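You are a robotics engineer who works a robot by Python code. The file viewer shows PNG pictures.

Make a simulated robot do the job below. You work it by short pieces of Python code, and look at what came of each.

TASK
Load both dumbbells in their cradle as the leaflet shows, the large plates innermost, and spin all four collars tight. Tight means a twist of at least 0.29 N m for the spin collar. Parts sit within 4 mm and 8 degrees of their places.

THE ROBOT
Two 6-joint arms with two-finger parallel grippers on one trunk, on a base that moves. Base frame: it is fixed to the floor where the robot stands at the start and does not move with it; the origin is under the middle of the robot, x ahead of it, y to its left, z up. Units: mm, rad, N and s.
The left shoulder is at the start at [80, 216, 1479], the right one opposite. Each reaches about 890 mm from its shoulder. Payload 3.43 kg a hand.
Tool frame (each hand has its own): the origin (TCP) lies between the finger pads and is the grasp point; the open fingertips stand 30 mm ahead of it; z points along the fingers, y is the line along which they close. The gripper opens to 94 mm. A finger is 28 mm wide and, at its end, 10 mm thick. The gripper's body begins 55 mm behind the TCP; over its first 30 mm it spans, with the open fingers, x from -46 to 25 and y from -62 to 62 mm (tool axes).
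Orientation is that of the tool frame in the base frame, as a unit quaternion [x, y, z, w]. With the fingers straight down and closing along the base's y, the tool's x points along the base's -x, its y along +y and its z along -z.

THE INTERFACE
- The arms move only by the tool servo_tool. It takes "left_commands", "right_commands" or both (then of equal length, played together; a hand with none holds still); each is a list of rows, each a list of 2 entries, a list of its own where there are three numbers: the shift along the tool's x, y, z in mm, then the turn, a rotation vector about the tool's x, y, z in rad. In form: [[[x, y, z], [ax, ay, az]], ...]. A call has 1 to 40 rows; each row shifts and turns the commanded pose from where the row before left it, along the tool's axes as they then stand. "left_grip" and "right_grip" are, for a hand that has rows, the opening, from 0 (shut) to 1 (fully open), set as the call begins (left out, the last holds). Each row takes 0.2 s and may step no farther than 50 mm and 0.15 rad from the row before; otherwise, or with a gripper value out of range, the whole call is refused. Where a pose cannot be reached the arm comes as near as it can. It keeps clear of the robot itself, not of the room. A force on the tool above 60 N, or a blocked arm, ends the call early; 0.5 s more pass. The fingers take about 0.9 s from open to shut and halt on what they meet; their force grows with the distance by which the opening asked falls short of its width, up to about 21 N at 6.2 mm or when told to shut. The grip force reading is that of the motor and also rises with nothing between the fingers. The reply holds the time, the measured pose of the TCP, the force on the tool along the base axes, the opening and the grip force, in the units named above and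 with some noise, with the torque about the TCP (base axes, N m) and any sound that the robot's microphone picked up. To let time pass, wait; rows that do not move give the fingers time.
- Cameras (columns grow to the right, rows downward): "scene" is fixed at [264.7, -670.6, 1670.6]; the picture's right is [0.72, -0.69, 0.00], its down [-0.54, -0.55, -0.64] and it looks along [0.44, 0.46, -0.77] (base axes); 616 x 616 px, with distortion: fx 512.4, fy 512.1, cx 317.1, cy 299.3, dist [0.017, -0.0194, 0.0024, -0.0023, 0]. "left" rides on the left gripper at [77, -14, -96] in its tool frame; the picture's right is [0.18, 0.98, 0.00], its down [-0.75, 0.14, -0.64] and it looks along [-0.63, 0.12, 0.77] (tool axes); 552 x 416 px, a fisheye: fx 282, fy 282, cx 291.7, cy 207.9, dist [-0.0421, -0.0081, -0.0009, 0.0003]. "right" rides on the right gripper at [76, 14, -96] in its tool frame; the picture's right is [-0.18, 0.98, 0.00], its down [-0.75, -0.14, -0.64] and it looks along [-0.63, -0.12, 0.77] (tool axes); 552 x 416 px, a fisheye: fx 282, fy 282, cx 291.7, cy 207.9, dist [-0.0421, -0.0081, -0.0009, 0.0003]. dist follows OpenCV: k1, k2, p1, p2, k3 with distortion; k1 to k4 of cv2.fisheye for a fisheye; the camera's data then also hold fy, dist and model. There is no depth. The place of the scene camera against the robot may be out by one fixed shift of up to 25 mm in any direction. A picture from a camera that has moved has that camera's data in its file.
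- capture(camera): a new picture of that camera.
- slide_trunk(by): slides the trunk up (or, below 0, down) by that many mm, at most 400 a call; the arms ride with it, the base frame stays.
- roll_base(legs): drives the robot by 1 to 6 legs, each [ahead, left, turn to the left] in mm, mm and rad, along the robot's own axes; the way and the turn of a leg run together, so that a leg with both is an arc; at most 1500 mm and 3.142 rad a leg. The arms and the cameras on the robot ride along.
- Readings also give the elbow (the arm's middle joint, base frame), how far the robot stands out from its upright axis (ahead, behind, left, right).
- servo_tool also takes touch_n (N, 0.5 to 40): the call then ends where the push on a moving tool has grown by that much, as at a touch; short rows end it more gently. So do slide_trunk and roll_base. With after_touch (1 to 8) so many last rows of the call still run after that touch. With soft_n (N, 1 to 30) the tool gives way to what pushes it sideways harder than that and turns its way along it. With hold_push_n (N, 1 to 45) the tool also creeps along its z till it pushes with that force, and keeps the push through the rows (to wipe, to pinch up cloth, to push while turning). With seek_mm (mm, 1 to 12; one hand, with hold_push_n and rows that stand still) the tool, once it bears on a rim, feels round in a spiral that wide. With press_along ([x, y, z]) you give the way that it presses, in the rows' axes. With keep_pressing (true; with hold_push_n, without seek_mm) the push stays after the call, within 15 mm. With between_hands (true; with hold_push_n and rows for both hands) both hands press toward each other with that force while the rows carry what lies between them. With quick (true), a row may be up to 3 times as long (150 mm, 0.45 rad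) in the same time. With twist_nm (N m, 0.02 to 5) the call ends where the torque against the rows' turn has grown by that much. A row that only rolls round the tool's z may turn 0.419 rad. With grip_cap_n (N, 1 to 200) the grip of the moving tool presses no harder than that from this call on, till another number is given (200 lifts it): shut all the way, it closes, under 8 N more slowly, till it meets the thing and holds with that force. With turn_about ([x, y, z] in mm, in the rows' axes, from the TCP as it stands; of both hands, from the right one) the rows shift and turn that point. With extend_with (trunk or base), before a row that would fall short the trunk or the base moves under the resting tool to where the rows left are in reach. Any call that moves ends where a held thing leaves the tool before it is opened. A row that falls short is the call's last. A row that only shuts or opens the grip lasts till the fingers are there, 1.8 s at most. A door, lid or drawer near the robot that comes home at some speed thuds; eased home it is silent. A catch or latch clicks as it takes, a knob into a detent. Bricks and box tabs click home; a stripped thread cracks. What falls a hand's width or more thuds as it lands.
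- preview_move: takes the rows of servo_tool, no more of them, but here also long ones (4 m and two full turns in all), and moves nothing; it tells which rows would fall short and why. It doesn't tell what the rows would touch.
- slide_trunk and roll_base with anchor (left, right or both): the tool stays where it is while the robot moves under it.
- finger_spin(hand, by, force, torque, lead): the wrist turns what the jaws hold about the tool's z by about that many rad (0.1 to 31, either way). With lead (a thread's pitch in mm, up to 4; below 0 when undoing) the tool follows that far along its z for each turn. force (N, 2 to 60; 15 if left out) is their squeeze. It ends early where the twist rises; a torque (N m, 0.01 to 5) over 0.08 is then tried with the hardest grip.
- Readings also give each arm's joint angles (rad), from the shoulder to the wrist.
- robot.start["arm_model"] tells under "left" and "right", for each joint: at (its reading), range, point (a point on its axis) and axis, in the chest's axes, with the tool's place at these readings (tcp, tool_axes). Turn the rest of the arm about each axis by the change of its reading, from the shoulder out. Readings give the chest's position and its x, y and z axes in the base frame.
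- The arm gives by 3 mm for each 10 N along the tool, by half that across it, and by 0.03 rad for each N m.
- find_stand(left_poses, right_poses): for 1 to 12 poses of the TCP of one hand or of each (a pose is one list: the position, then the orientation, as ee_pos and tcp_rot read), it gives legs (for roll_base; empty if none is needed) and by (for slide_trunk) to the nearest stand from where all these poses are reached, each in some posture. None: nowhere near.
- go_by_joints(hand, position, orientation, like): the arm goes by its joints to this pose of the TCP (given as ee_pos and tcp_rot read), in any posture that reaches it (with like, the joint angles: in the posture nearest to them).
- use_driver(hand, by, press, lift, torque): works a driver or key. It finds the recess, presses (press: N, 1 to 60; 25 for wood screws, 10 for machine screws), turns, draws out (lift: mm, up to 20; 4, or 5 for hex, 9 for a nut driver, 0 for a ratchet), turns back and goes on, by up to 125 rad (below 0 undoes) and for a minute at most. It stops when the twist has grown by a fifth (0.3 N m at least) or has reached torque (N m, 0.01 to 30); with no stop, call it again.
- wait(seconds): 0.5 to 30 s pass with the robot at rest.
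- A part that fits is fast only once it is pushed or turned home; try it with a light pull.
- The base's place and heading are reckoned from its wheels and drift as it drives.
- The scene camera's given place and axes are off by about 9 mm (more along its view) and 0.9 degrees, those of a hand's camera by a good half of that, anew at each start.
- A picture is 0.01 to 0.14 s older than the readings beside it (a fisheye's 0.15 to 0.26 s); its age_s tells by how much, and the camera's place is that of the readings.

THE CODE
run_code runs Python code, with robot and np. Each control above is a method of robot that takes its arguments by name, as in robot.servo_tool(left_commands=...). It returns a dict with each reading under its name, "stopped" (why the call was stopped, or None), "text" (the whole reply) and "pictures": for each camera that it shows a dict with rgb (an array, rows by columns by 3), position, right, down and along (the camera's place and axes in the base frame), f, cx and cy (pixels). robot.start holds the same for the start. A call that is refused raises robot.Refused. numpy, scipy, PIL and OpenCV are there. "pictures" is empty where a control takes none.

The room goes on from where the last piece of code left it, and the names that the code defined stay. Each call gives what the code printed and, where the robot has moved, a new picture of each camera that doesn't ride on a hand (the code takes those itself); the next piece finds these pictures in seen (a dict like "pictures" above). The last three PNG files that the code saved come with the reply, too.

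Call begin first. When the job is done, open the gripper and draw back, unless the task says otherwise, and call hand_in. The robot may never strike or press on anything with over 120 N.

Request:
begin()

```text
The code runs in /workdir/runs/start0.
time_s: 0.0
left_ee_pos: [646.0, 32.0, 1152.8]
left_tcp_rot: [0.0, 1.0, 0.0, 0.001]
left_force: [-0.7, -0.2, -1.3]
left_moment: [0.03, -0.01, 0.01]
left_finger_gap: 93.8
left_grip_force: 0.0
left_joint angles: [-0.314, 0.82, 0.0, 1.185, 0.0, -2.005, 0.314]
left_elbow: [354.3, 125.9, 1260.7]
right_ee_pos: [460.4, -437.5, 999.9]
right_tcp_rot: [0.0, 1.0, 0.0, 0.0]
right_force: [-0.4, 0.8, -0.5]
right_moment: [-0.03, -0.03, -0.04]
right_finger_gap: 93.9
right_grip_force: 0.1
right_joint angles: [0.525, 0.257, 0.0, 1.642, 0.0, -1.899, -0.525]
right_elbow: [189.2, -279.2, 1138.2]
trunk travel left (down, up): [-810.0, 30.0]
robot x, y, heading: [0.2, 1.8, -0.001]
stands out: [695.0, 332.0, 304.0, 499.0]
chest position: [-0.2, 0.4, 1478.5]
chest axes: [[1.0, 0.0, -0.0003], [0.0, 1.0, 0.0001], [0.0003, -0.0001, 1.0]]
at 0 s; pictures: scene
```

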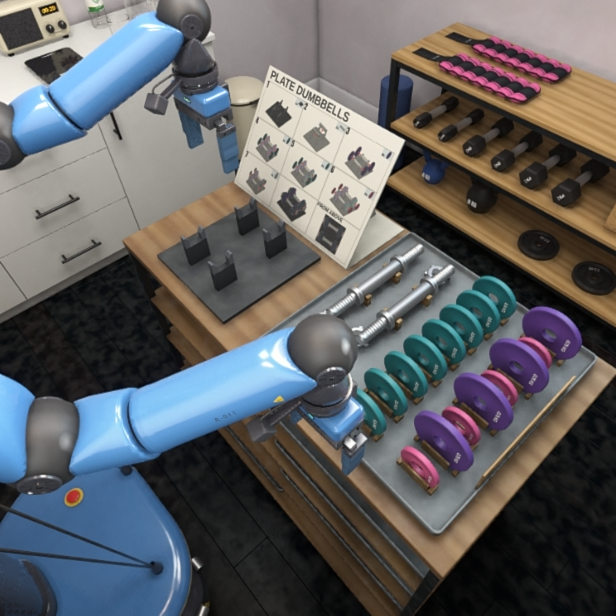

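```python
from PIL import Image
import cv2, json
print(robot.start.keys())
print(robot.start['arm_model'])
def save(p,name,s=1,box=None):
    im=Image.fromarray(p['rgb'] if isinstance(p,dict) else p)
    if box: im=im.crop(box)
    if s!=1: im=im.resize((int(im.width*s),int(im.height*s)),Image.LANCZOS)
    im.save(name)
r=robot.capture(camera='left'); L=r['pictures']['left']
print({k:v for k,v in L.items() if k!='rgb'})
r=robot.capture(camera='right'); R=r['pictures']['right']
S=robot.start['pictures']['scene']
save(L,'l.png',2);save(R,'r.png',2);save(S,'s.png',5,(225,55,415,275))
```

```text
dict_keys(['stopped', 'text', 'time_s', 'left_ee_pos', 'left_tcp_rot', 'left_force', 'left_moment', 'left_finger_gap', 'left_grip_force', 'left_joint angles', 'left_elbow', 'right_ee_pos', 'right_tcp_rot', 'right_force', 'right_moment', 'right_finger_gap', 'right_grip_force', 'right_joint angles', 'right_elbow', 'trunk travel left (down, up)', 'robot x, y, heading', 'stands out', 'chest position', 'chest axes', 'pictures', 'arm_model'])
{'left': {'at': [-0.31486, 0.81996, 0.0, 1.18473, -0.00017, -2.00469, 0.31451], 'range': [[-1.8675, 1.8675], [-1.15192, 2.16421], [0.0, 0.0], [0.03491, 2.56563], [-2.86234, 2.86234], [-2.00713, 2.00713], [-3.00197, 3.00197]], 'point': [[79.6, 215.8, 102.1], [79.6, 215.8, 0.2], [155.2, 191.1, -74.0], [355.6, 125.9, -219.9], [458.1, 92.5, -210.8], [644.4, 31.8, -119.9], [644.4, 31.8, -189.9]], 'axis': [[-0.0003, 0.0001, 1.0], [-0.3097, -0.9508, 0.0], [0.0, 0.0, 0.0], [-0.3097, -0.9508, 0.0], [-0.8626, 0.2809, -0.4206], [-0.3096, -0.9509, -0.0002], [-0.0004, -0.0001, 1.0]], 'slides': [False, False, False, False, False, False, False], 'tcp': [644.4, 31.8, -324.9], 'tool_axes': [[-1.0, 0.0003, -0.0004], [0.0003, 1.0, 0.0001], [0.0004, 0.0001, -1.0]]}, 'right':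 {'at': [0.52569, 0.25674, 0.0, 1.64288, -0.00017, -1.89962, -0.52569], 'range': [[-1.8675, 1.8675], [-1.15192, 2.16421], [0.0, 0.0], [0.03491, 2.56563], [-2.86234, 2.86234], [-2.00713, 2.00713], [-3.00197, 3.00197]], 'point': [[79.6, -215.5, 102.1], [79.6, -215.5, 0.3], [103.5, -229.4, -104.9], [190.3, -279.7, -340.9], [283.8, -334.0, -343.1], [460.5, -436.5, -273.3], [460.6, -436.5, -343.3]], 'axis': [[0.0003, -0.0001, -1.0], [-0.5019, -0.8649, -0.0001], [0.0, 0.0, 0.0], [-0.5019, -0.8649, -0.0001], [0.8185, -0.475, 0.3232], [-0.5019, -0.8649, 0.0], [0.0002, -0.0002, -1.0]], 'slides': [False, False, False, False, False, False, False], 'tcp': [460.6, -436.6, -478.3], 'tool_axes': [[-1.0, 0.0001, -0.0002], [0.0001, 1.0, -0.0002], [0.0002, -0.0002, -1.0]]}}
{'position': array([ 569.4,   18.4, 1250.6]), 'right': array([-1.836e-01,  9.830e-01, -1.000e-04]), 'down': array([0.7534, 0.1408, 0.6422]), 'along': array([ 0.6313,  0.1178, -0.7665]), 'f': 282.0, 'cx': 291.7, 'cy': 207.9, 'fy': 282.0, 'dist': array([-0.0421, -0.0081, -0.0009,  0.0003]), 'model': 'fisheye', 'age_s': 0.22}
at 0 s; pictures: l.png, r.png, s.png
```

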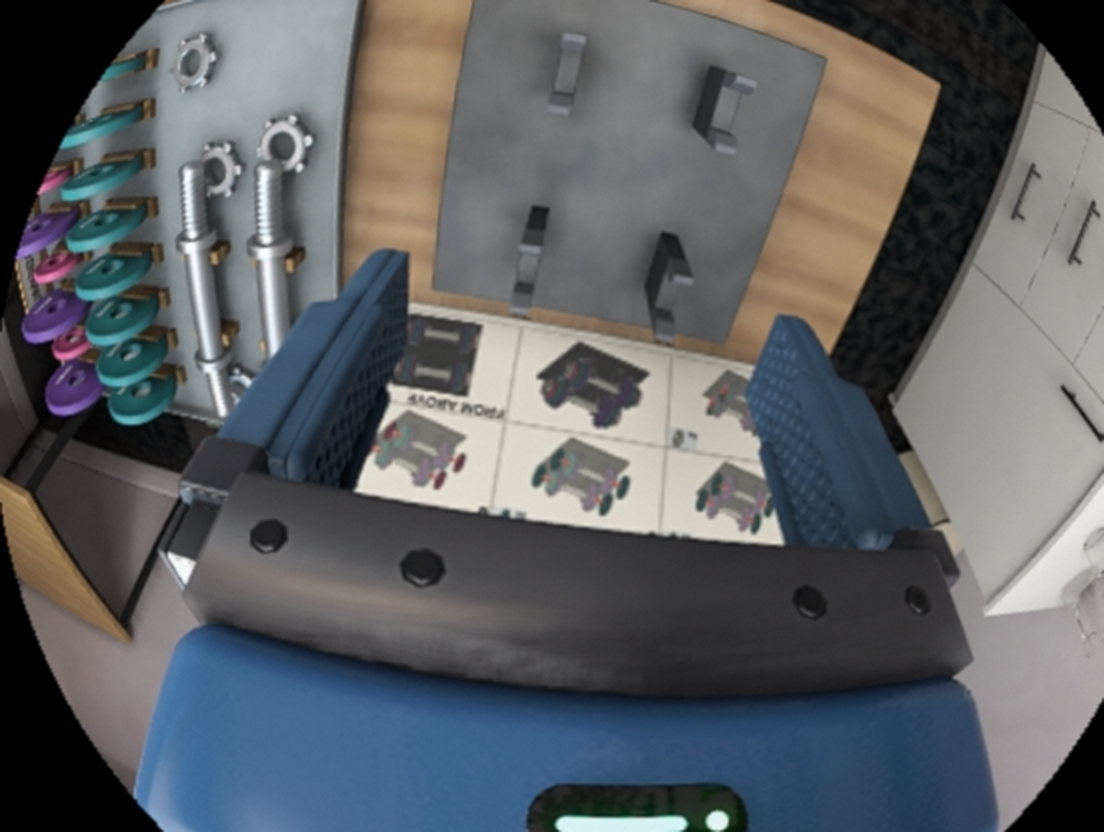

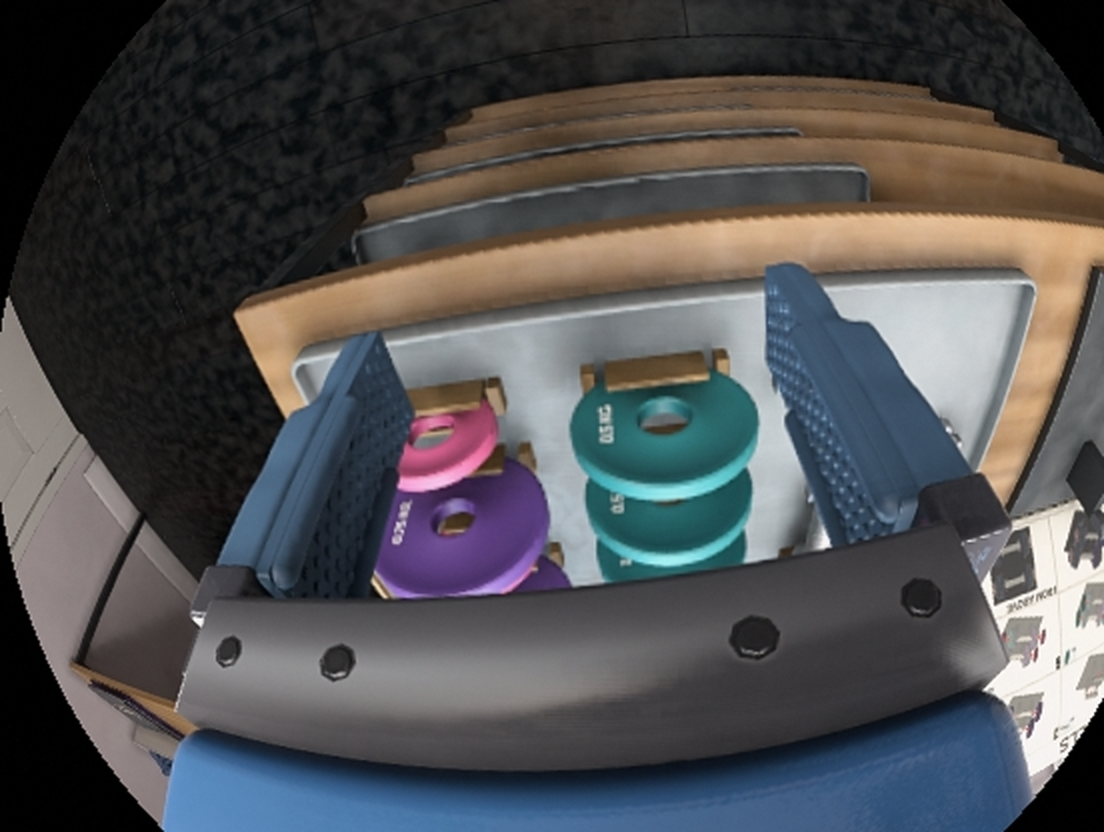

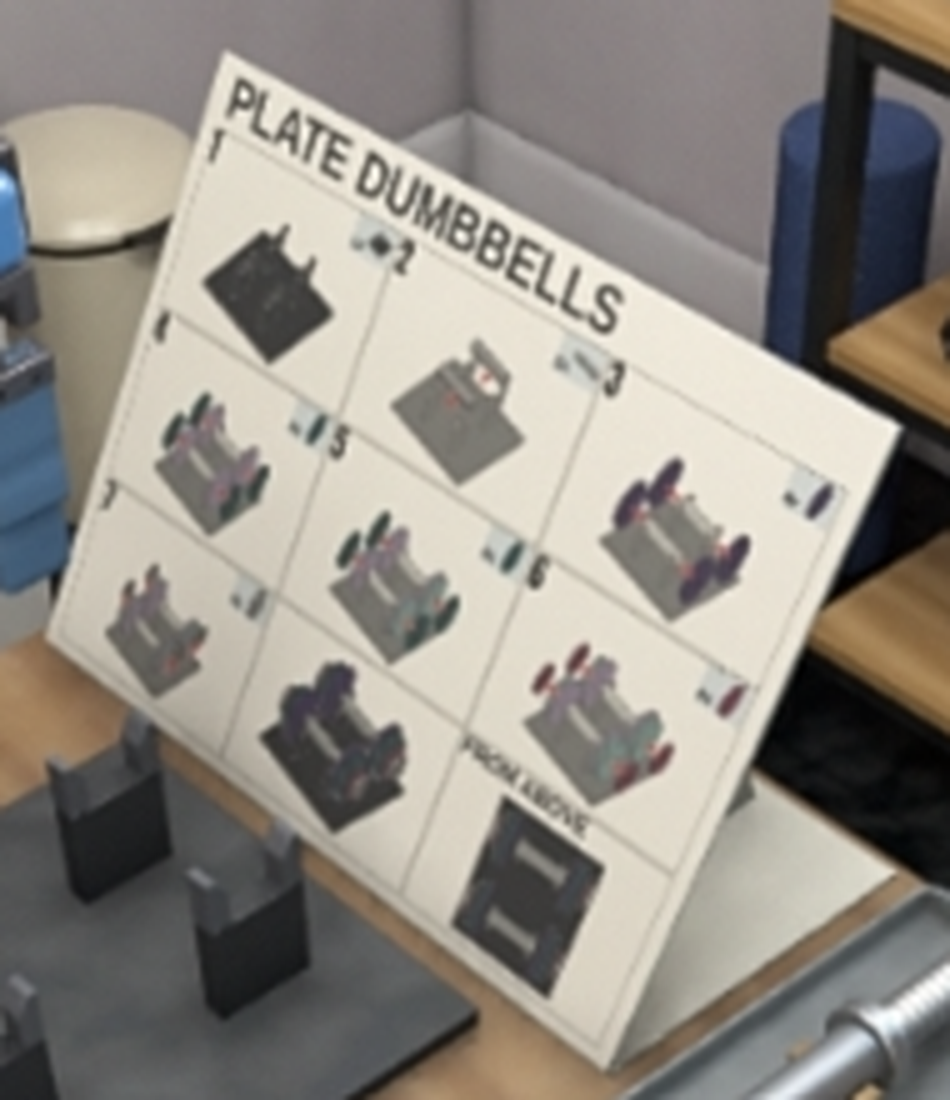

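```python
from scipy.spatial.transform import Rotation as Rot
from PIL import ImageDraw
np.set_printoptions(precision=3,suppress=True,linewidth=150)
def ray(p,u,v):
    K=np.array([[p['f'],0,p['cx']],[0,p.get('fy',p['f']),p['cy']],[0,0,1.]])
    pt=np.array([[[u,v]]],float)
    if p.get('model')=='fisheye':
        xd=(u-p['cx'])/p['f'];yd=(v-p['cy'])/p['fy'];td=np.hypot(xd,yd);k=p['dist'];t=td
        for i in range(30):
            t=t-(t*(1+k[0]*t**2+k[1]*t**4+k[2]*t**6+k[3]*t**8)-td)/(1+3*k[0]*t**2+5*k[1]*t**4+7*k[2]*t**6+9*k[3]*t**8)
        s=np.sin(t)/max(td,1e-9); d=np.array([xd*s,yd*s,np.cos(t)])
    else:
        x,y=cv2.undistortPoints(pt,K,np.array(p['dist'],float))[0,0]; d=np.array([x,y,1])
    d=d[0]*np.array(p['right'])+d[1]*np.array(p['down'])+d[2]*np.array(p['along'])
    return np.array(p['position'],float),d/np.linalg.norm(d)
def proj(p,X):
    X=np.atleast_2d(np.array(X,float))-np.array(p['position'])
    c=np.c_[X@np.array(p['right']),X@np.array(p['down']),X@np.array(p['along'])]
    if p.get('model')=='fisheye':
        r=np.hypot(c[:,0],c[:,1]);t=np.arctan2(r,c[:,2]);k=p['dist']
        td=t*(1+k[0]*t**2+k[1]*t**4+k[2]*t**6+k[3]*t**8)
        return np.c_[p['cx']+p['f']*td*c[:,0]/np.maximum(r,1e-9),p['cy']+p['fy']*td*c[:,1]/np.maximum(r,1e-9)]
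    K=np.array([[p['f'],0,p['cx']],[0,p.get('fy',p['f']),p['cy']],[0,0,1.]])
    return cv2.projectPoints(c,np.zeros(3),np.zeros(3),K,np.array(p['dist'],float))[0][:,0]
def onz(p,u,v,z):
    o,d=ray(p,u,v);return o+d*(z-o[2])/d[2]
def tri(obs):
    A=np.zeros((3,3));b=np.zeros(3);rs=[ray(*o) for o in obs]
    for o,d in rs:
        M=np.eye(3)-np.outer(d,d);A+=M;b+=M@o
    X=np.linalg.solve(A,b)
    return X,np.array([np.linalg.norm(np.cross(X-o,d)) for o,d in rs])
print({k:v for k,v in S.items() if k!='rgb'})
print('table corner',tri([(S,123,241),(L,470,42)]))
print('cradle corner',tri([(S,158,256),(L,413,29)]))
print('table corner R',tri([(S,441,578),(R,118,153)]))
print('cradle corner',tri([(S,320,259),(L,216,144)]))
for nm,uv in dict(tabFR=(616,372),leafBL=(235,182),leafBR=(347,268),cr=(222,321),cr2=(320,259),cr3=(158,256),tray=(438,532),tray2=(597,357),tray3=(411,232)).items():
    print(nm,onz(S,*uv,800))
save(S,'s.png',3,(270,210,616,560))
```

```text
{'position': array([ 264.7, -670.6, 1670.6]), 'right': array([ 0.719, -0.695,  0.   ]), 'down': array([-0.535, -0.554, -0.638]), 'along': array([ 0.443,  0.459, -0.77 ]), 'f': 512.4, 'cx': 317.1, 'cy': 299.3, 'fy': 512.1, 'dist': array([ 0.017, -0.019,  0.002, -0.002,  0.   ]), 'model': 'radial', 'age_s': 0.072}
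table corner (array([527.797, 268.607, 856.228]), array([20.47, 20.47]))
cradle corner (array([555.061, 173.93 , 850.085]), array([21.868, 21.868]))
table corner R (array([ 500.853, -678.271,  809.965]), array([15.739, 15.739]))
cradle corner (array([830.403, -77.996, 808.649]), array([16.565, 16.565]))
tabFR [1061.243 -695.671  800.   ]
leafBL [893.017 300.596 800.   ]
leafBR [ 880.975 -132.799  800.   ]
cr [578.294 -54.987 800.   ]
cr2 [856.095 -68.39  800.   ]
cr3 [587.567 204.751 800.   ]
tray [ 569.44  -634.009  800.   ]
tray2 [1067.366 -652.92   800.   ]
tray3 [1083.247 -158.326  800.   ]
at 0 s; pictures: s.png
```

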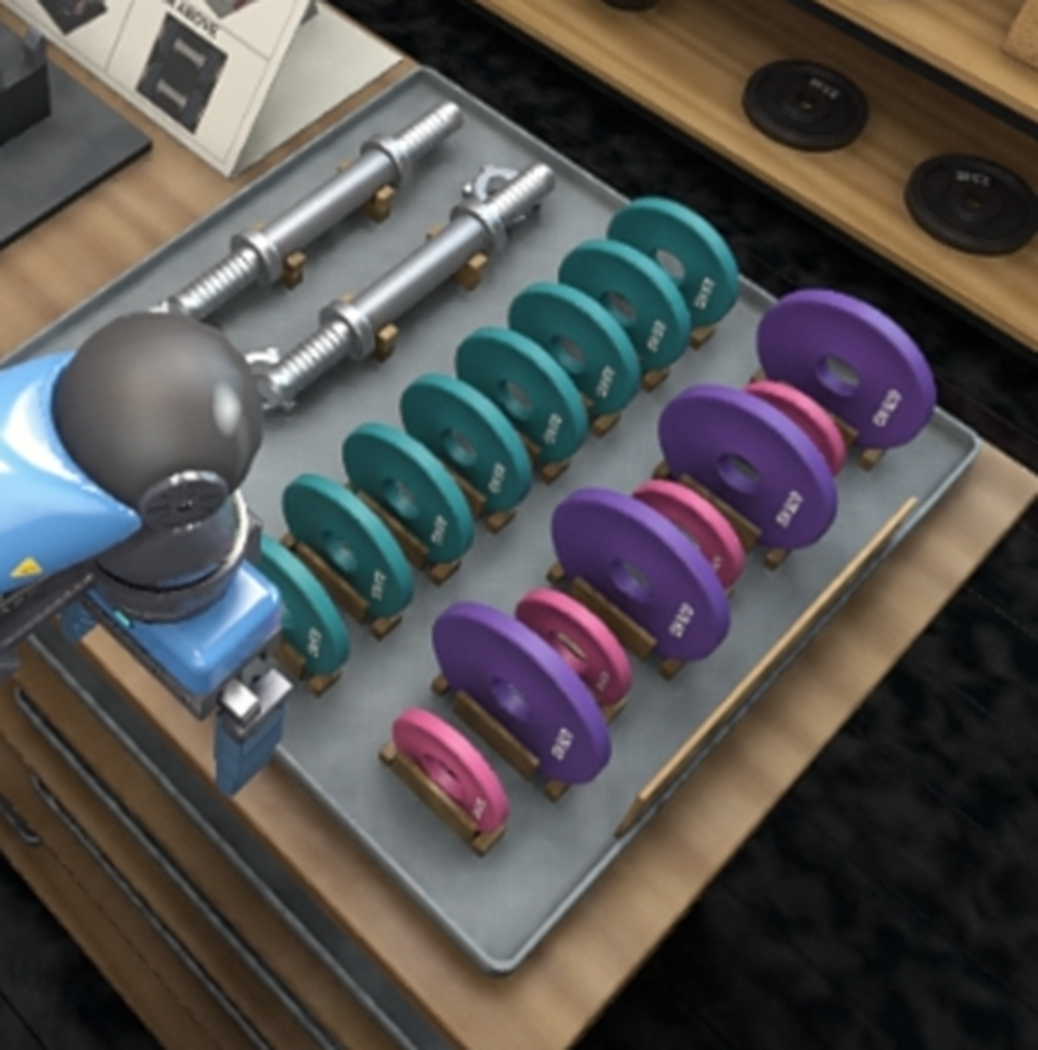

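```python
ST={}
def upd(r):
    for k,v in r.items():
        if k not in('pictures',): ST[k]=v
    return r
upd(robot.start)
def pos(h): return np.array(ST[h+'_ee_pos'],float)
def rot(h): return Rot.from_quat(ST[h+'_tcp_rot'])
def frc(h): return np.array(ST[h+'_force'],float)
def mom(h): return np.array(ST[h+'_moment'],float)
def jnt(h): return np.array(ST[h+'_joint angles'],float)
def show(h):
    m=rot(h).as_matrix()
    print(f"t={ST['time_s']:.1f}",h,'p',pos(h),'z',m[:,2],'y',m[:,1],'F',frc(h),'M',mom(h),'gap',ST[h+'_finger_gap'],'gf',ST[h+'_grip_force'],'stop',ST.get('stopped'))
DOWN=Rot.from_quat([0,1,0,0])
def Rz(a): return Rot.from_euler('z',a,degrees=True)
def Ry(a): return Rot.from_euler('y',a,degrees=True)
def Rx(a): return Rot.from_euler('x',a,degrees=True)
def mkrows(p0,R0,way,step=40,astep=0.13):
    rows=[];p=np.array(p0,float);Rc=R0
    for p1,R1 in way:
        p1=np.array(p1,float)
        if R1 is None:R1=Rc
        dv=(Rc.inv()*R1).as_rotvec();d=p1-p
        n=int(max(1,np.ceil(np.linalg.norm(d)/step),np.ceil(np.linalg.norm(dv)/astep)))
        for i in range(n):
            rows.append([Rc.inv().apply(d/n).tolist(),(dv/n).tolist()]);Rc=Rc*Rot.from_rotvec(dv/n)
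        p=p1
    return rows
Z0=[[0,0,0],[0,0,0]]
def servo(h,rows,grip=None,**kw):
    a={h+'_commands':rows}
    if grip is not None:a[h+'_grip']=grip
    return upd(robot.servo_tool(**a,**kw))
def prev(h,way):
    rows=mkrows(pos(h),rot(h),way,step=150,astep=0.4)
    r=robot.preview_move(**{h+'_commands':rows});print(r['text']);return r
def path(h,way,step=40,astep=0.13,grip=None,**kw):
    rows=mkrows(pos(h),rot(h),way,step,astep)
    for i in range(0,len(rows),40):
        r=servo(h,rows[i:i+40],grip,**kw)
        if r['stopped']: print('STOPPED',r['stopped']);break
    return r
def go(h,p,R=None,**kw): return path(h,[(p,R)],**kw)
def cap(h):
    r=robot.capture(camera=h);return r['pictures'][h]
Rt=Ry(-35)*DOWN
print(Rt.as_matrix())
prev('left',[([770,90,1075],Rt)])
r=go('left',[770,90,1075],Rt);print(r['text'])
robot.wait(seconds=0.5)
L1=cap('left');save(np.ascontiguousarray(L1['rgb'][::-1,::-1]),'l.png',2.5)
```

```text
[[-0.819  0.     0.574]
 [ 0.     1.     0.   ]
 [-0.574  0.    -0.819]]
every row is in reach
time_s: 1.5
left_ee_pos: [769.2, 90.6, 1074.2]
left_tcp_rot: [0.0, 0.955, 0.001, 0.297]
left_force: [-0.4, 0.1, 0.7]
left_moment: [0.02, -0.04, -0.04]
left_finger_gap: 93.8
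left_grip_force: 0.2
left_joint angles: [-0.216, 0.719, 0.0, 1.011, -0.138, -1.141, 0.236]
left_elbow: [341.5, 161.2, 1229.8]
right_ee_pos: [462.4, -437.1, 999.0]
right_tcp_rot: [0.0, 1.0, 0.0, 0.0]
right_force: [-0.1, 0.2, 0.1]
right_moment: [0.02, -0.02, 0.02]
right_finger_gap: 93.9
right_grip_force: 0.1
right_joint angles: [0.525, 0.257, 0.0, 1.641, 0.0, -1.899, -0.525]
right_elbow: [192.4, -281.0, 1138.2]
left joints allow a turn about the tool's z of: [3.142, -2.618]
trunk travel left (down, up): [-810.0, 30.0]
robot x, y, heading: [0.2, 1.8, -0.001]
stands out: [798.0, 332.0, 304.0, 498.0]
chest position: [0.9, 1.1, 1477.4]
chest axes: [[1.0, 0.0, -0.0007], [0.0, 1.0, -0.0003], [0.0007, 0.0003, 1.0]]
at 2 s; pictures: scene, l.png
```

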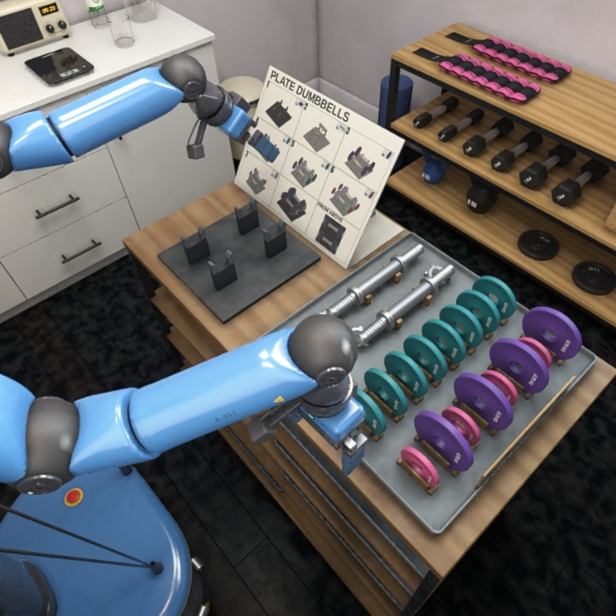

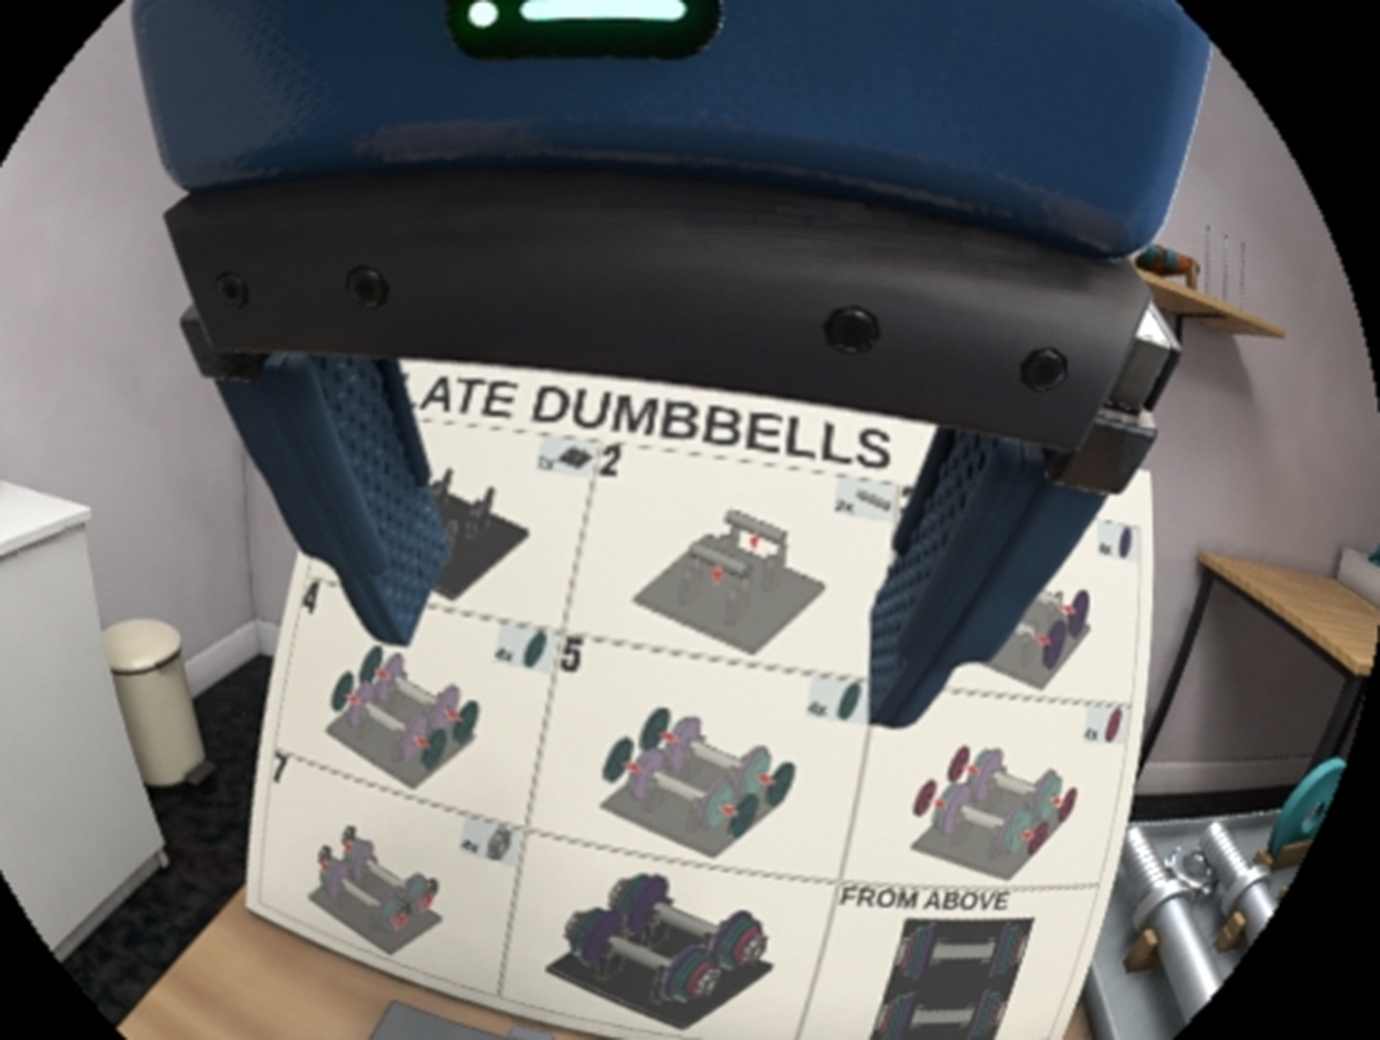

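```python
go('left',[800,20,985],Rt);robot.wait(seconds=0.5)
L2=cap('left');save(np.ascontiguousarray(L2['rgb'][::-1,::-1]),'l.png',4,(130,150,430,400))
go('left',[740,60,1060],DOWN);robot.wait(seconds=0.5);show('left')
L3=cap('left');save(L3,'l3.png',2)
go('left',[620,60,1020],DOWN);robot.wait(seconds=0.5);show('left')
L4=cap('left');save(L4,'l4.png',2)
```

```text
t=5.1 left p [ 768.5   49.7 1034.1] z [ 0.36  -0.004 -0.933] y [ 0.001  1.    -0.004] F [ 0.5 -0.5  0.1] M [0.01 0.   0.  ] gap 93.8 gf 0.1 stop None
t=7.2 left p [ 617.1   60.5 1017.1] z [ 0.006  0.008 -1.   ] y [0.002 1.    0.008] F [ 0.4 -1.  -0.9] M [ 0.    0.   -0.02] gap 93.8 gf 0.1 stop None
at 8 s; pictures: scene, l.png, l3.png, l4.png
```

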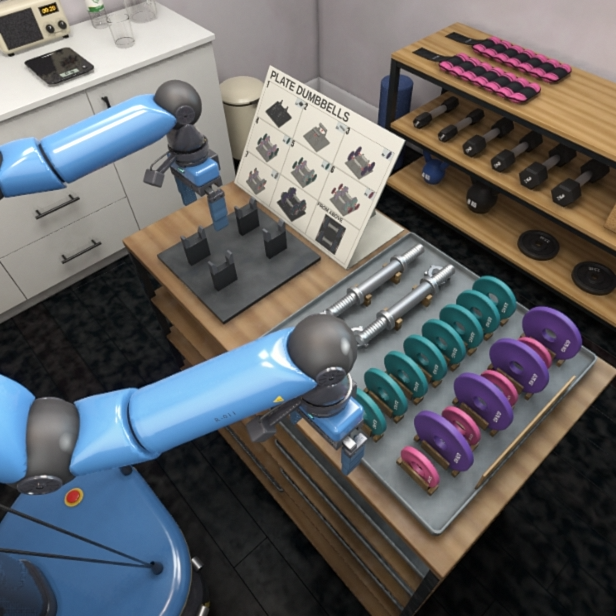

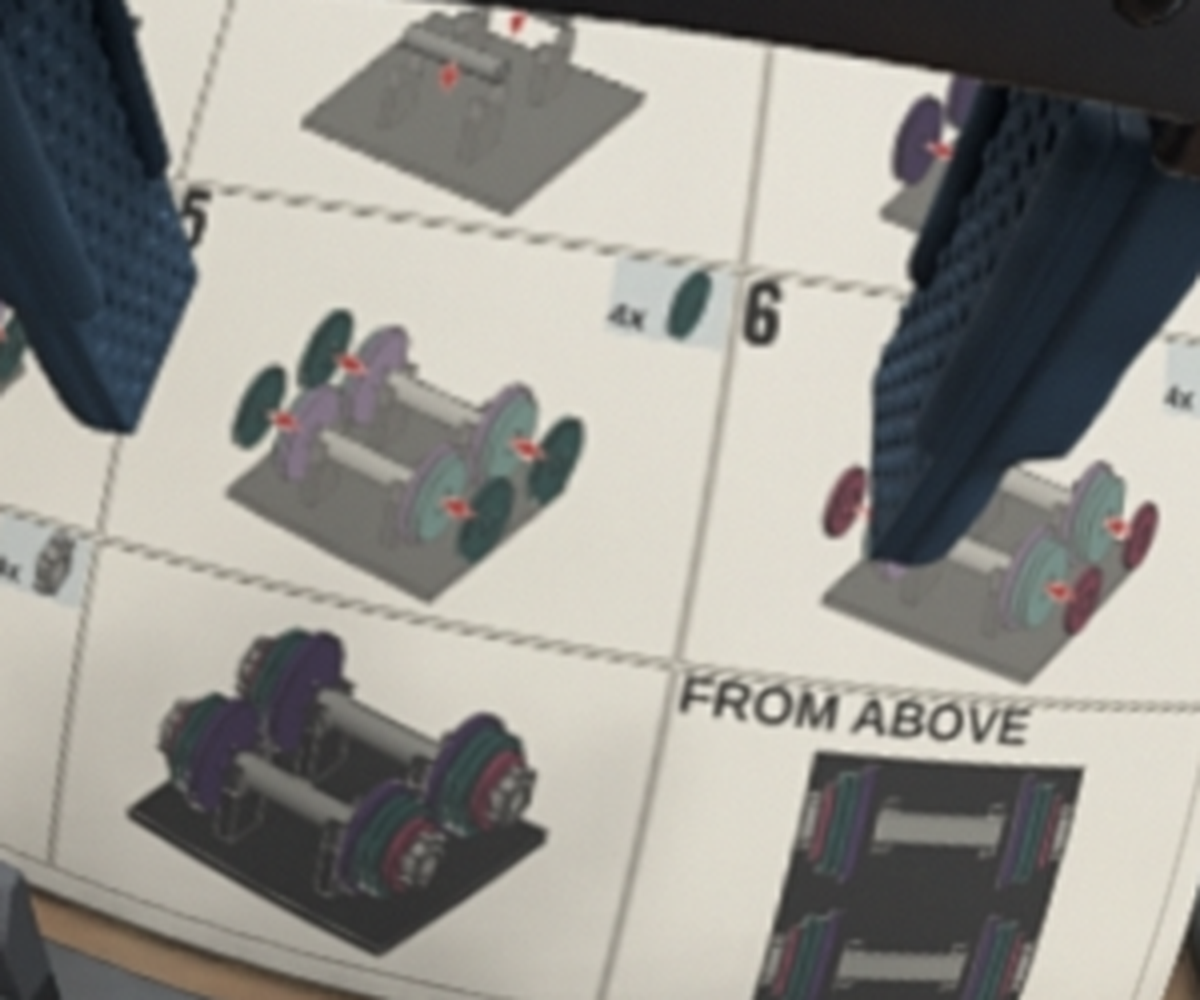

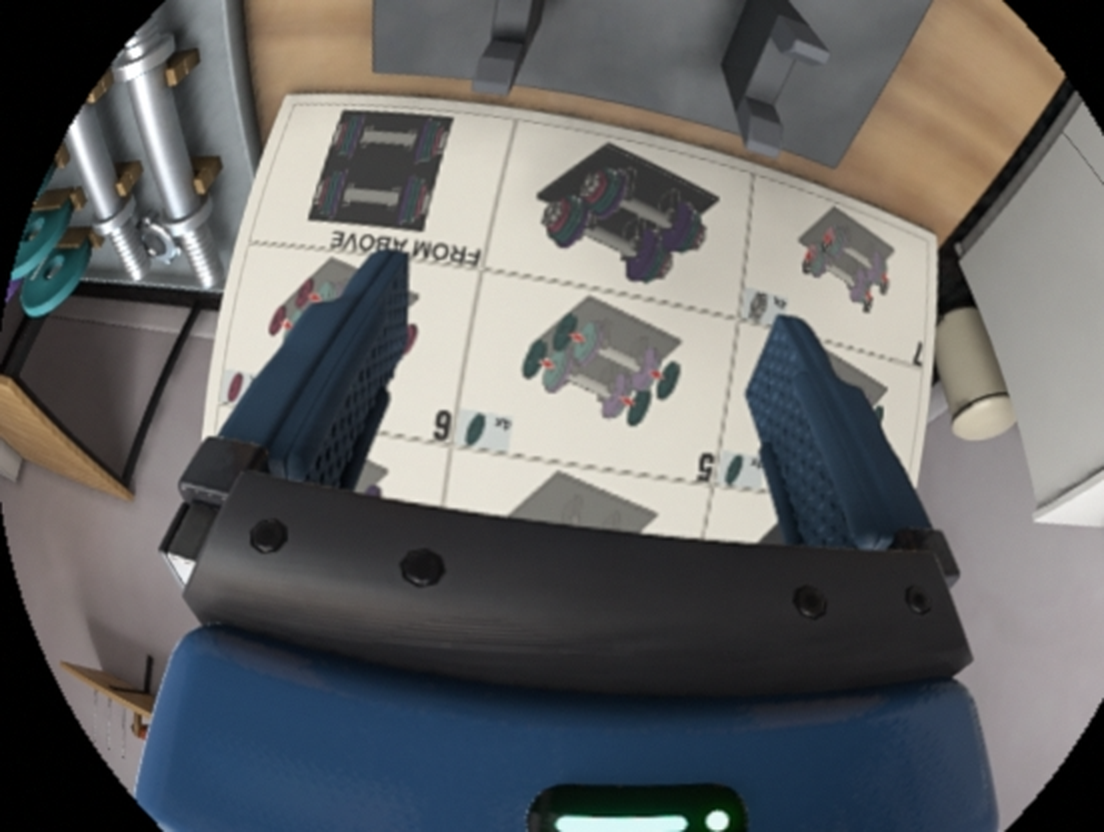

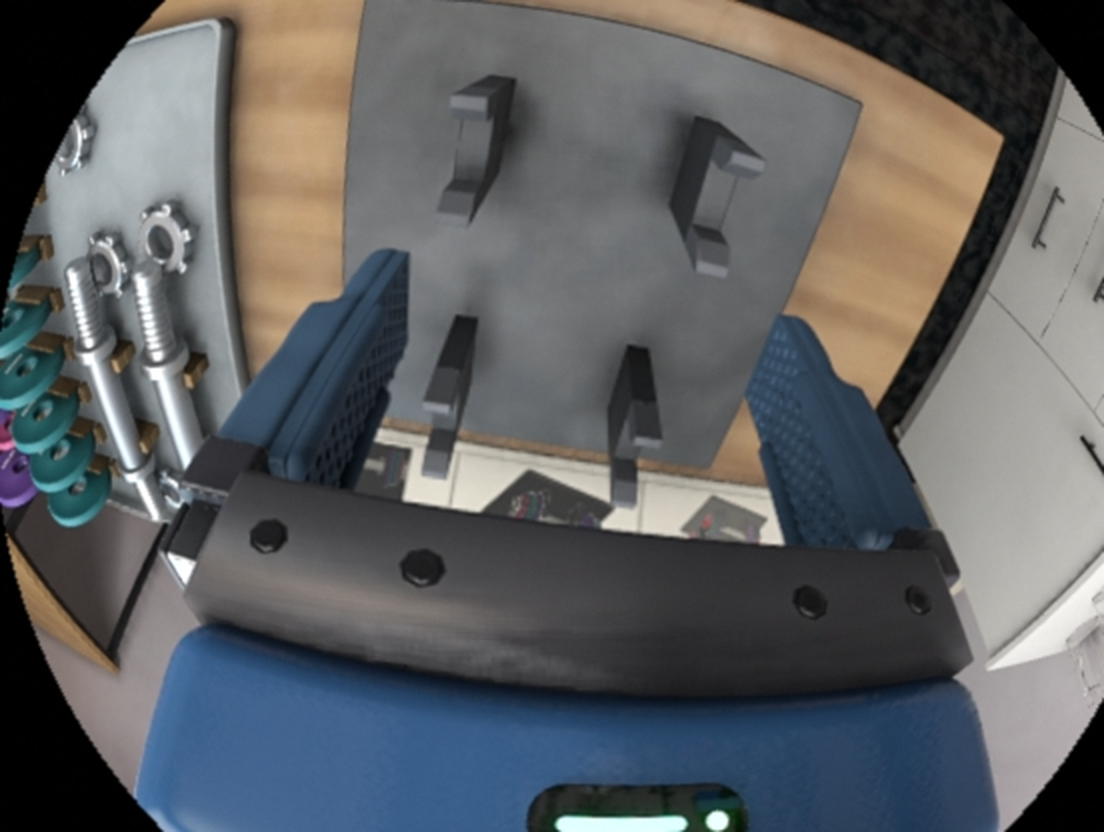

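```python
from scipy.optimize import least_squares
AM=robot.start['arm_model']
def fk(h,q,full=False):
    m=AM[h];Rr=np.eye(3);t=np.zeros(3);pts=[]
    for i in range(7):
        a=np.array(m['axis'][i],float);p=np.array(m['point'][i],float)
        pts.append(Rr@p+t)
        if np.linalg.norm(a)<.5:continue
        Ri=Rot.from_rotvec(a/np.linalg.norm(a)*(q[i]-m['at'][i])).as_matrix()
        t=Rr@(p-Ri@p)+t;Rr=Rr@Ri
    P=Rr@np.array(m['tcp'])+t;A=Rr@np.array(m['tool_axes']).T
    return (P,A,np.array(pts)) if full else (P,A)
P,A=fk('left',jnt('left'));C=np.array(ST['chest axes']).T
print(C@P+ST['chest position'],pos('left'));print(C@A);print(rot('left').as_matrix())
idx=[0,1,3,4,5,6]
def ik(h,p,R,chest,yaw=0,q0=None):
    Rb=Rz(yaw).inv();pl=Rb.apply(np.array(p)-np.array(chest));Rl=(Rb*R).as_matrix()
    rg=np.array(AM[h]['range'])[idx]
    q0=jnt(h) if q0 is None else np.array(q0,float)
    def f(x):
        q=np.zeros(7);q[idx]=x;P,A=fk(h,q)
        return np.r_[P-pl,200*Rot.from_matrix(A@Rl.T).as_rotvec()]
    s=least_squares(f,np.clip(q0[idx],rg[:,0]+1e-3,rg[:,1]-1e-3),bounds=(rg[:,0],rg[:,1]),max_nfev=60)
    q=np.zeros(7);q[idx]=s.x
    return q,np.linalg.norm(s.fun)
print('cradle cornerFL',tri([(L,413,29),(L4,430.5,51)]))
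print('cradle cornerBL',tri([(L,364.5,171),(L4,355,233),(L3,418,83.5)]))
print('cradle cornerBR',tri([(L,216,144),(L3,187,36)]))
print('table FL',tri([(L,470,42),(L4,502,69)]))
print('prong1',tri([(L,287,19),(L4,235,50)]),tri([(L,279.5,54),(L4,227,108)]))
print('prong2',tri([(L,372,42),(L4,373,82)]),tri([(L,362,73),(L4,355,134)]))
print('prong3',tri([(L,264.5,125),(L4,219,203)]),tri([(L,260,153),(L4,217,236),(L3,246,43)]))
print('prong4',tri([(L,340.5,139),(L4,324,219)]),tri([(L,331.5,167),(L4,311.5,249),(L3,381,74)]))
print('leaf BR',tri([(L3,143,47.5),(L1,551-1053/2.5,415-1085/2.5)]))
```

```text
[ 617.815   59.796 1017.59 ] [ 617.1   60.5 1017.1]
[[-1.     0.001  0.007]
 [ 0.001  1.     0.007]
 [-0.007  0.007 -1.   ]]
[[-1.     0.002  0.006]
 [ 0.002  1.     0.008]
 [-0.006  0.008 -1.   ]]
cradle cornerFL (array([536.393, 200.575, 823.722]), array([0.418, 0.418]))
cradle cornerBL (array([805.425, 191.655, 832.229]), array([3.542, 1.733, 2.36 ]))
cradle cornerBR (array([800.391, -69.737, 830.72 ]), array([0.728, 0.728]))
table FL (array([510.505, 309.56 , 825.633]), array([0.375, 0.375]))
prong1 (array([574.133,  13.548, 914.812]), array([0.592, 0.592])) (array([619.095,  13.112, 917.919]), array([0.374, 0.374]))
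prong2 (array([578.961, 116.79 , 911.156]), array([0.321, 0.321])) (array([620.264, 111.382, 923.789]), array([0.454, 0.454]))
prong3 (array([716.589,   9.958, 913.007]), array([0.197, 0.197])) (array([757.667,   9.4  , 917.738]), array([1.039, 0.514, 1.034]))
prong4 (array([717.163, 112.044, 914.038]), array([0.063, 0.063])) (array([764.097, 111.269, 912.117]), array([0.844, 0.471, 0.455]))
leaf BR (array([743.601, -49.903, 942.868]), array([8.336, 8.336]))
at 8 s; pictures: none, as the robot has not moved
```

```python
def path(h,way,step=40,astep=0.13,grip=None,check=True,**kw):
    rows=mkrows(pos(h),rot(h),way,step,astep)
    if check:
        t=robot.preview_move(**{h+'_commands':mkrows(pos(h),rot(h),way,100,0.3)[:40]})['text']
        if not t.startswith('every row is in reach'): raise RuntimeError(t)
    for i in range(0,len(rows),40):
        r=servo(h,rows[i:i+40],grip,**kw)
        if r['stopped']: print('STOPPED',r['stopped']);break
    return r
def cap(h,w=0.5):
    if w: upd(robot.wait(seconds=w))
    r=robot.capture(camera=h);p=r['pictures'][h]
    if h!='scene':
        if h+'_ee_pos' in r: upd(r)
        p['tp']=pos(h);p['tR']=rot(h);p['h']=h
    return p
V={}
go('right',[560,-437,1040],DOWN);show('right');V['r1']=cap('right');show('right')
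go('right',[690,-470,1040],DOWN);show('right');V['r2']=cap('right');show('right')
go('right',[700,-260,1040],DOWN);show('right');V['r3']=cap('right');show('right')
for k in V: save(V[k],k+'.png',2)
print(robot.capture(camera='right')['text'])
```

```text
t=8.9 right p [ 560.3 -439.1 1042.9] z [ 0.  0. -1.] y [0. 1. 0.] F [ 0.4 -0.4 -0.8] M [0.03 0.01 0.  ] gap 93.9 gf 0.0 stop None
t=9.4 right p [ 560.6 -439.2 1042.5] z [ 0.  0. -1.] y [0. 1. 0.] F [-0.6  0.5 -0.2] M [ 0.02 -0.01  0.  ] gap 93.9 gf 0.0 stop None
Traceback (most recent call last):
  File "code6", line 20, in <module>
    go('right',[690,-470,1040],DOWN);show('right');V['r2']=cap('right');show('right')
    ~~^^^^^^^^^^^^^^^^^^^^^^^^^^^^^^
  File "code3", line 45, in go
    def go(h,p,R=None,**kw): return path(h,[(p,R)],**kw)
                                    ~~~~^^^^^^^^^^^^^^^^
  File "code6", line 6, in path
    if not t.startswith('every row is in reach'): raise RuntimeError(t)
                                                  ^^^^^^^^^^^^^^^^^^^^^
RuntimeError: right hand would fall short: row 2 (row 2: the arm is stretched; short by 17.0 mm and 0.0 rad; the last pose is in reach with the trunk moved by -50.0 mm; with extend_with the robot looks for a place from which the rows are in reach)
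at 9 s; pictures: scene
```

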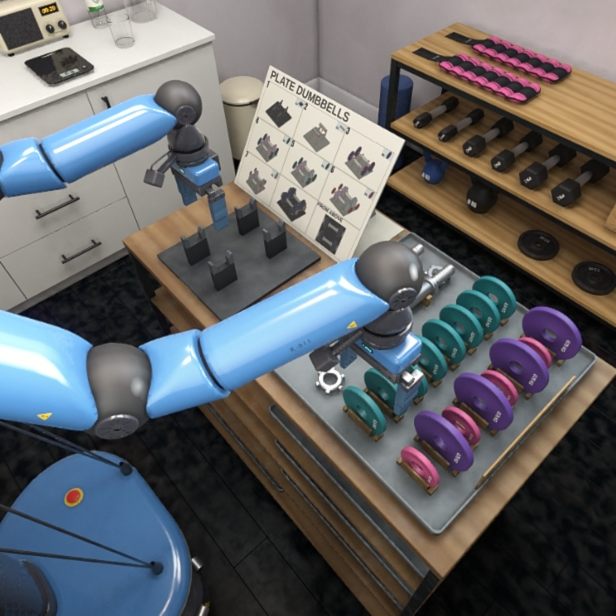

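```python
S1=seen['scene']
for z in (0,100,200,300,400):
    print(z,onz(S1,170,510,z),onz(S1,192,575,z),onz(S1,140,466,z),onz(S1,208,600,z))
print(robot.find_stand(right_poses=[[980,-420,930,0,1,0,0]])['text'])
print(robot.find_stand(right_poses=[[980,-540,950,0,1,0,0],[600,-540,950,0,1,0,0]])['text'])
for uv in [(493,297),(364,411),(551,335),(444,443),(420,468)]: print(uv,onz(S1,*uv,890))
save(V['r1'],'r1.png',2)
save(S1,'s.png',3,(0,380,320,616))
print(robot.wait(seconds=0.5)['text'])
```

```text
0 [296.593  26.568   0.   ] [ 239.954 -173.18     0.   ] [304.602 215.51    0.   ] [ 235.588 -257.376    0.   ]
100 [294.684 -15.163 100.   ] [ 241.435 -202.955  100.   ] [302.213 162.469 100.   ] [ 237.33  -282.111  100.   ]
200 [292.775 -56.895 200.   ] [ 242.916 -232.73   200.   ] [299.825 109.428 200.   ] [ 239.073 -306.846  200.   ]
300 [290.866 -98.626 300.   ] [ 244.397 -262.505  300.   ] [297.436  56.386 300.   ] [ 240.815 -331.581  300.   ]
400 [ 288.957 -140.358  400.   ] [ 245.879 -292.28   400.   ] [295.048   3.345 400.   ] [ 242.558 -356.316  400.   ]
legs: None
by: None
legs: None
by: None
(493, 297) [ 969.263 -444.288  890.   ]
(364, 411) [ 601.527 -435.068  890.   ]
(551, 335) [ 968.48  -571.878  890.   ]
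(444, 443) [ 652.447 -562.278  890.   ]
(420, 468) [ 592.678 -561.19   890.   ]
time_s: 9.9
left_ee_pos: [617.4, 60.8, 1017.2]
left_tcp_rot: [0.001, 1.0, 0.0, 0.001]
left_force: [-0.1, -0.4, 0.4]
left_mean force: [-0.13, -0.12, -0.29]
left_moment: [-0.01, 0.03, 0.0]
left_finger_gap: 93.8
left_grip_force: 0.1
left_joint angles: [-0.281, 0.618, 0.0, 1.131, -0.002, -1.747, 0.279]
left_elbow: [309.8, 147.5, 1202.7]
right_ee_pos: [560.5, -439.2, 1042.5]
right_tcp_rot: [0.0, 1.0, 0.0, 0.0]
right_force: [-0.7, 0.7, -1.0]
right_mean force: [-0.21, -0.45, 0.47]
right_moment: [-0.01, -0.01, 0.0]
right_finger_gap: 93.9
right_grip_force: 0.1
right_joint angles: [0.436, 0.532, 0.0, 1.354, 0.0, -1.887, -0.436]
right_elbow: [275.7, -306.8, 1182.6]
trunk travel left (down, up): [-810.0, 30.0]
robot x, y, heading: [0.2, 1.8, -0.001]
stands out: [665.0, 332.0, 304.0, 501.0]
chest position: [1.1, -0.2, 1475.8]
chest axes: [[1.0, 0.0, -0.0004], [0.0, 1.0, 0.0001], [0.0004, -0.0001, 1.0]]
at 10 s; pictures: scene, r1.png, s.png
```

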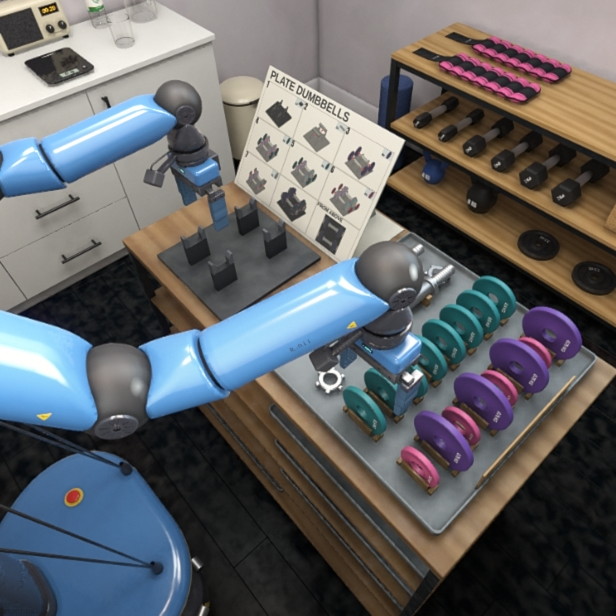

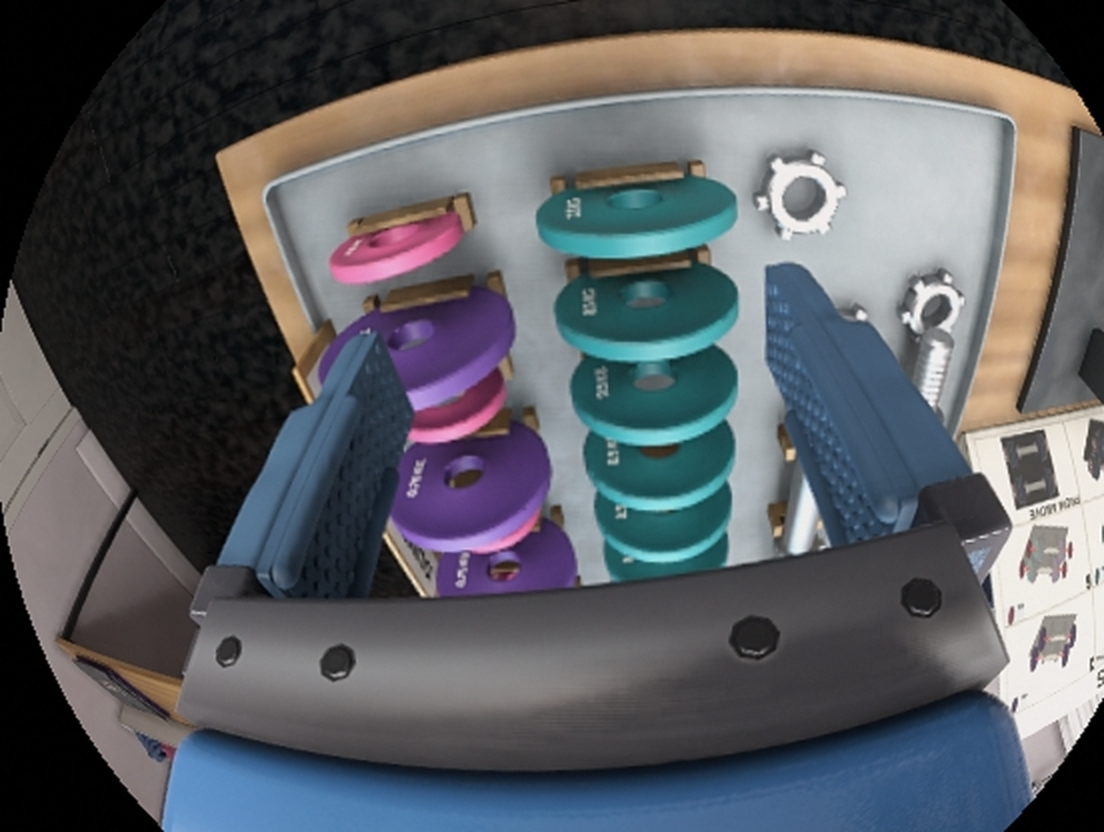

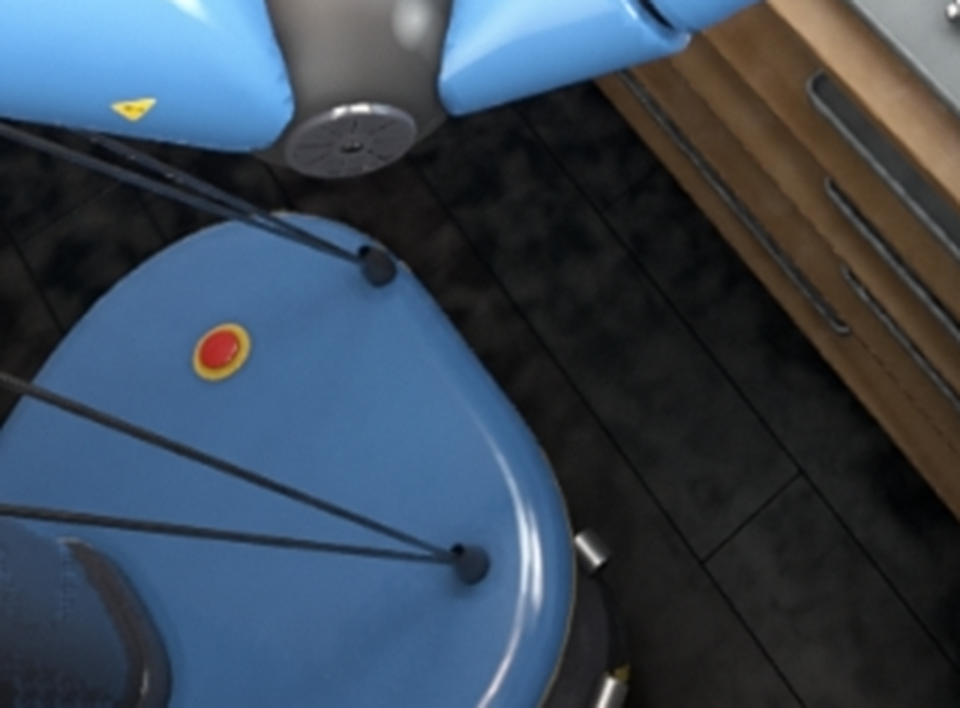

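```python
for i in range(4):
    r=upd(robot.wait(seconds=0.5));print(r['right_ee_pos'],r['right_tcp_rot'],r['chest position'],r['robot x, y, heading'])
print(r['right_ee_pos'],type(r['right_ee_pos']))
for yaw in (25,35,45):
  for yb in (-200,-150,-100):
    out=[]
    for nm,p,R in [('farP',[948,-545,940],Rz(90)*DOWN),('farT',[948,-420,920],Rz(90)*DOWN),('nearT',[580,-420,920],Rz(90)*DOWN),('nearTup',[580,-420,1040],Rz(90)*DOWN),('e1',[739,225,940],DOWN),('e2',[597,225,940],DOWN),('e3',[597,-100,940],DOWN),('e3up',[597,-100,1050],DOWN)]:
        ok=[]
        for zc in range(1150,1510,25):
            w=np.array(p)+[0,0,205];sh=np.array([150,yb,zc])+Rz(yaw).apply([79.6,-215.5,0])
            d=np.linalg.norm(w-sh)
            if d>680: continue
            hd=np.degrees(np.arctan2(*(w-sh)[1::-1]))
            q,e=ik('right',p,Rz(hd)*DOWN,[150,yb,zc],yaw,q0=[np.radians(yaw-hd),0.5,0,1.3,0,-1.8,0])
            if e<0.5: ok.append(zc)
        out.append(f"{nm}:{ok[0] if ok else None}-{ok[-1] if ok else None}")
    print(yaw,yb,*out)
```

```text
[560.4, -439.2, 1042.5] [0.0, 1.0, 0.0, 0.0] [0.9, -0.2, 1475.8] [0.2, 1.8, -0.001]
[560.4, -439.2, 1042.6] [0.0, 1.0, 0.0, 0.0] [0.9, -0.2, 1475.8] [0.2, 1.8, -0.001]
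[560.4, -439.2, 1042.6] [0.0, 1.0, 0.0, 0.0] [0.9, -0.2, 1475.8] [0.2, 1.8, -0.001]
[560.4, -439.2, 1042.6] [0.0, 1.0, 0.0, 0.0] [0.9, -0.2, 1475.8] [0.2, 1.8, -0.001]
[560.4, -439.2, 1042.6] <class 'list'>
25 -200 farP:1150-1300 farT:1175-1350 nearT:1400-1500 nearTup:None-None e1:None-None e2:1150-1325 e3:1400-1500 e3up:None-None
25 -150 farP:1150-1200 farT:1175-1325 nearT:1400-1500 nearTup:None-None e1:None-None e2:1250-1450 e3:1425-1500 e3up:None-None
25 -100 farP:None-None farT:1150-1300 nearT:1400-1500 nearTup:None-None e1:1175-1350 e2:1300-1500 e3:1425-1500 e3up:None-None
35 -200 farP:1175-1350 farT:1225-1400 nearT:1400-1500 nearTup:None-None e1:None-None e2:1250-1425 e3:1425-1500 e3up:None-None
35 -150 farP:1150-1275 farT:1200-1375 nearT:1400-1500 nearTup:None-None e1:1175-1350 e2:1300-1500 e3:1425-1500 e3up:None-None
35 -100 farP:None-None farT:1175-1350 nearT:1400-1500 nearTup:None-None e1:1250-1450 e2:1350-1500 e3:1425-1500 e3up:None-None
45 -200 farP:1200-1375 farT:1250-1425 nearT:1400-1500 nearTup:None-None e1:1175-1350 e2:1300-1500 e3:1425-1500 e3up:None-None
45 -150 farP:1150-1300 farT:1225-1400 nearT:1400-1500 nearTup:None-None e1:1250-1450 e2:1350-1500 e3:1425-1500 e3up:None-None
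45 -100 farP:None-None farT:1200-1375 nearT:1400-1500 nearTup:None-None e1:1300-1500 e2:1375-1500 e3:1425-1500 e3up:None-None
at 12 s; pictures: scene
```

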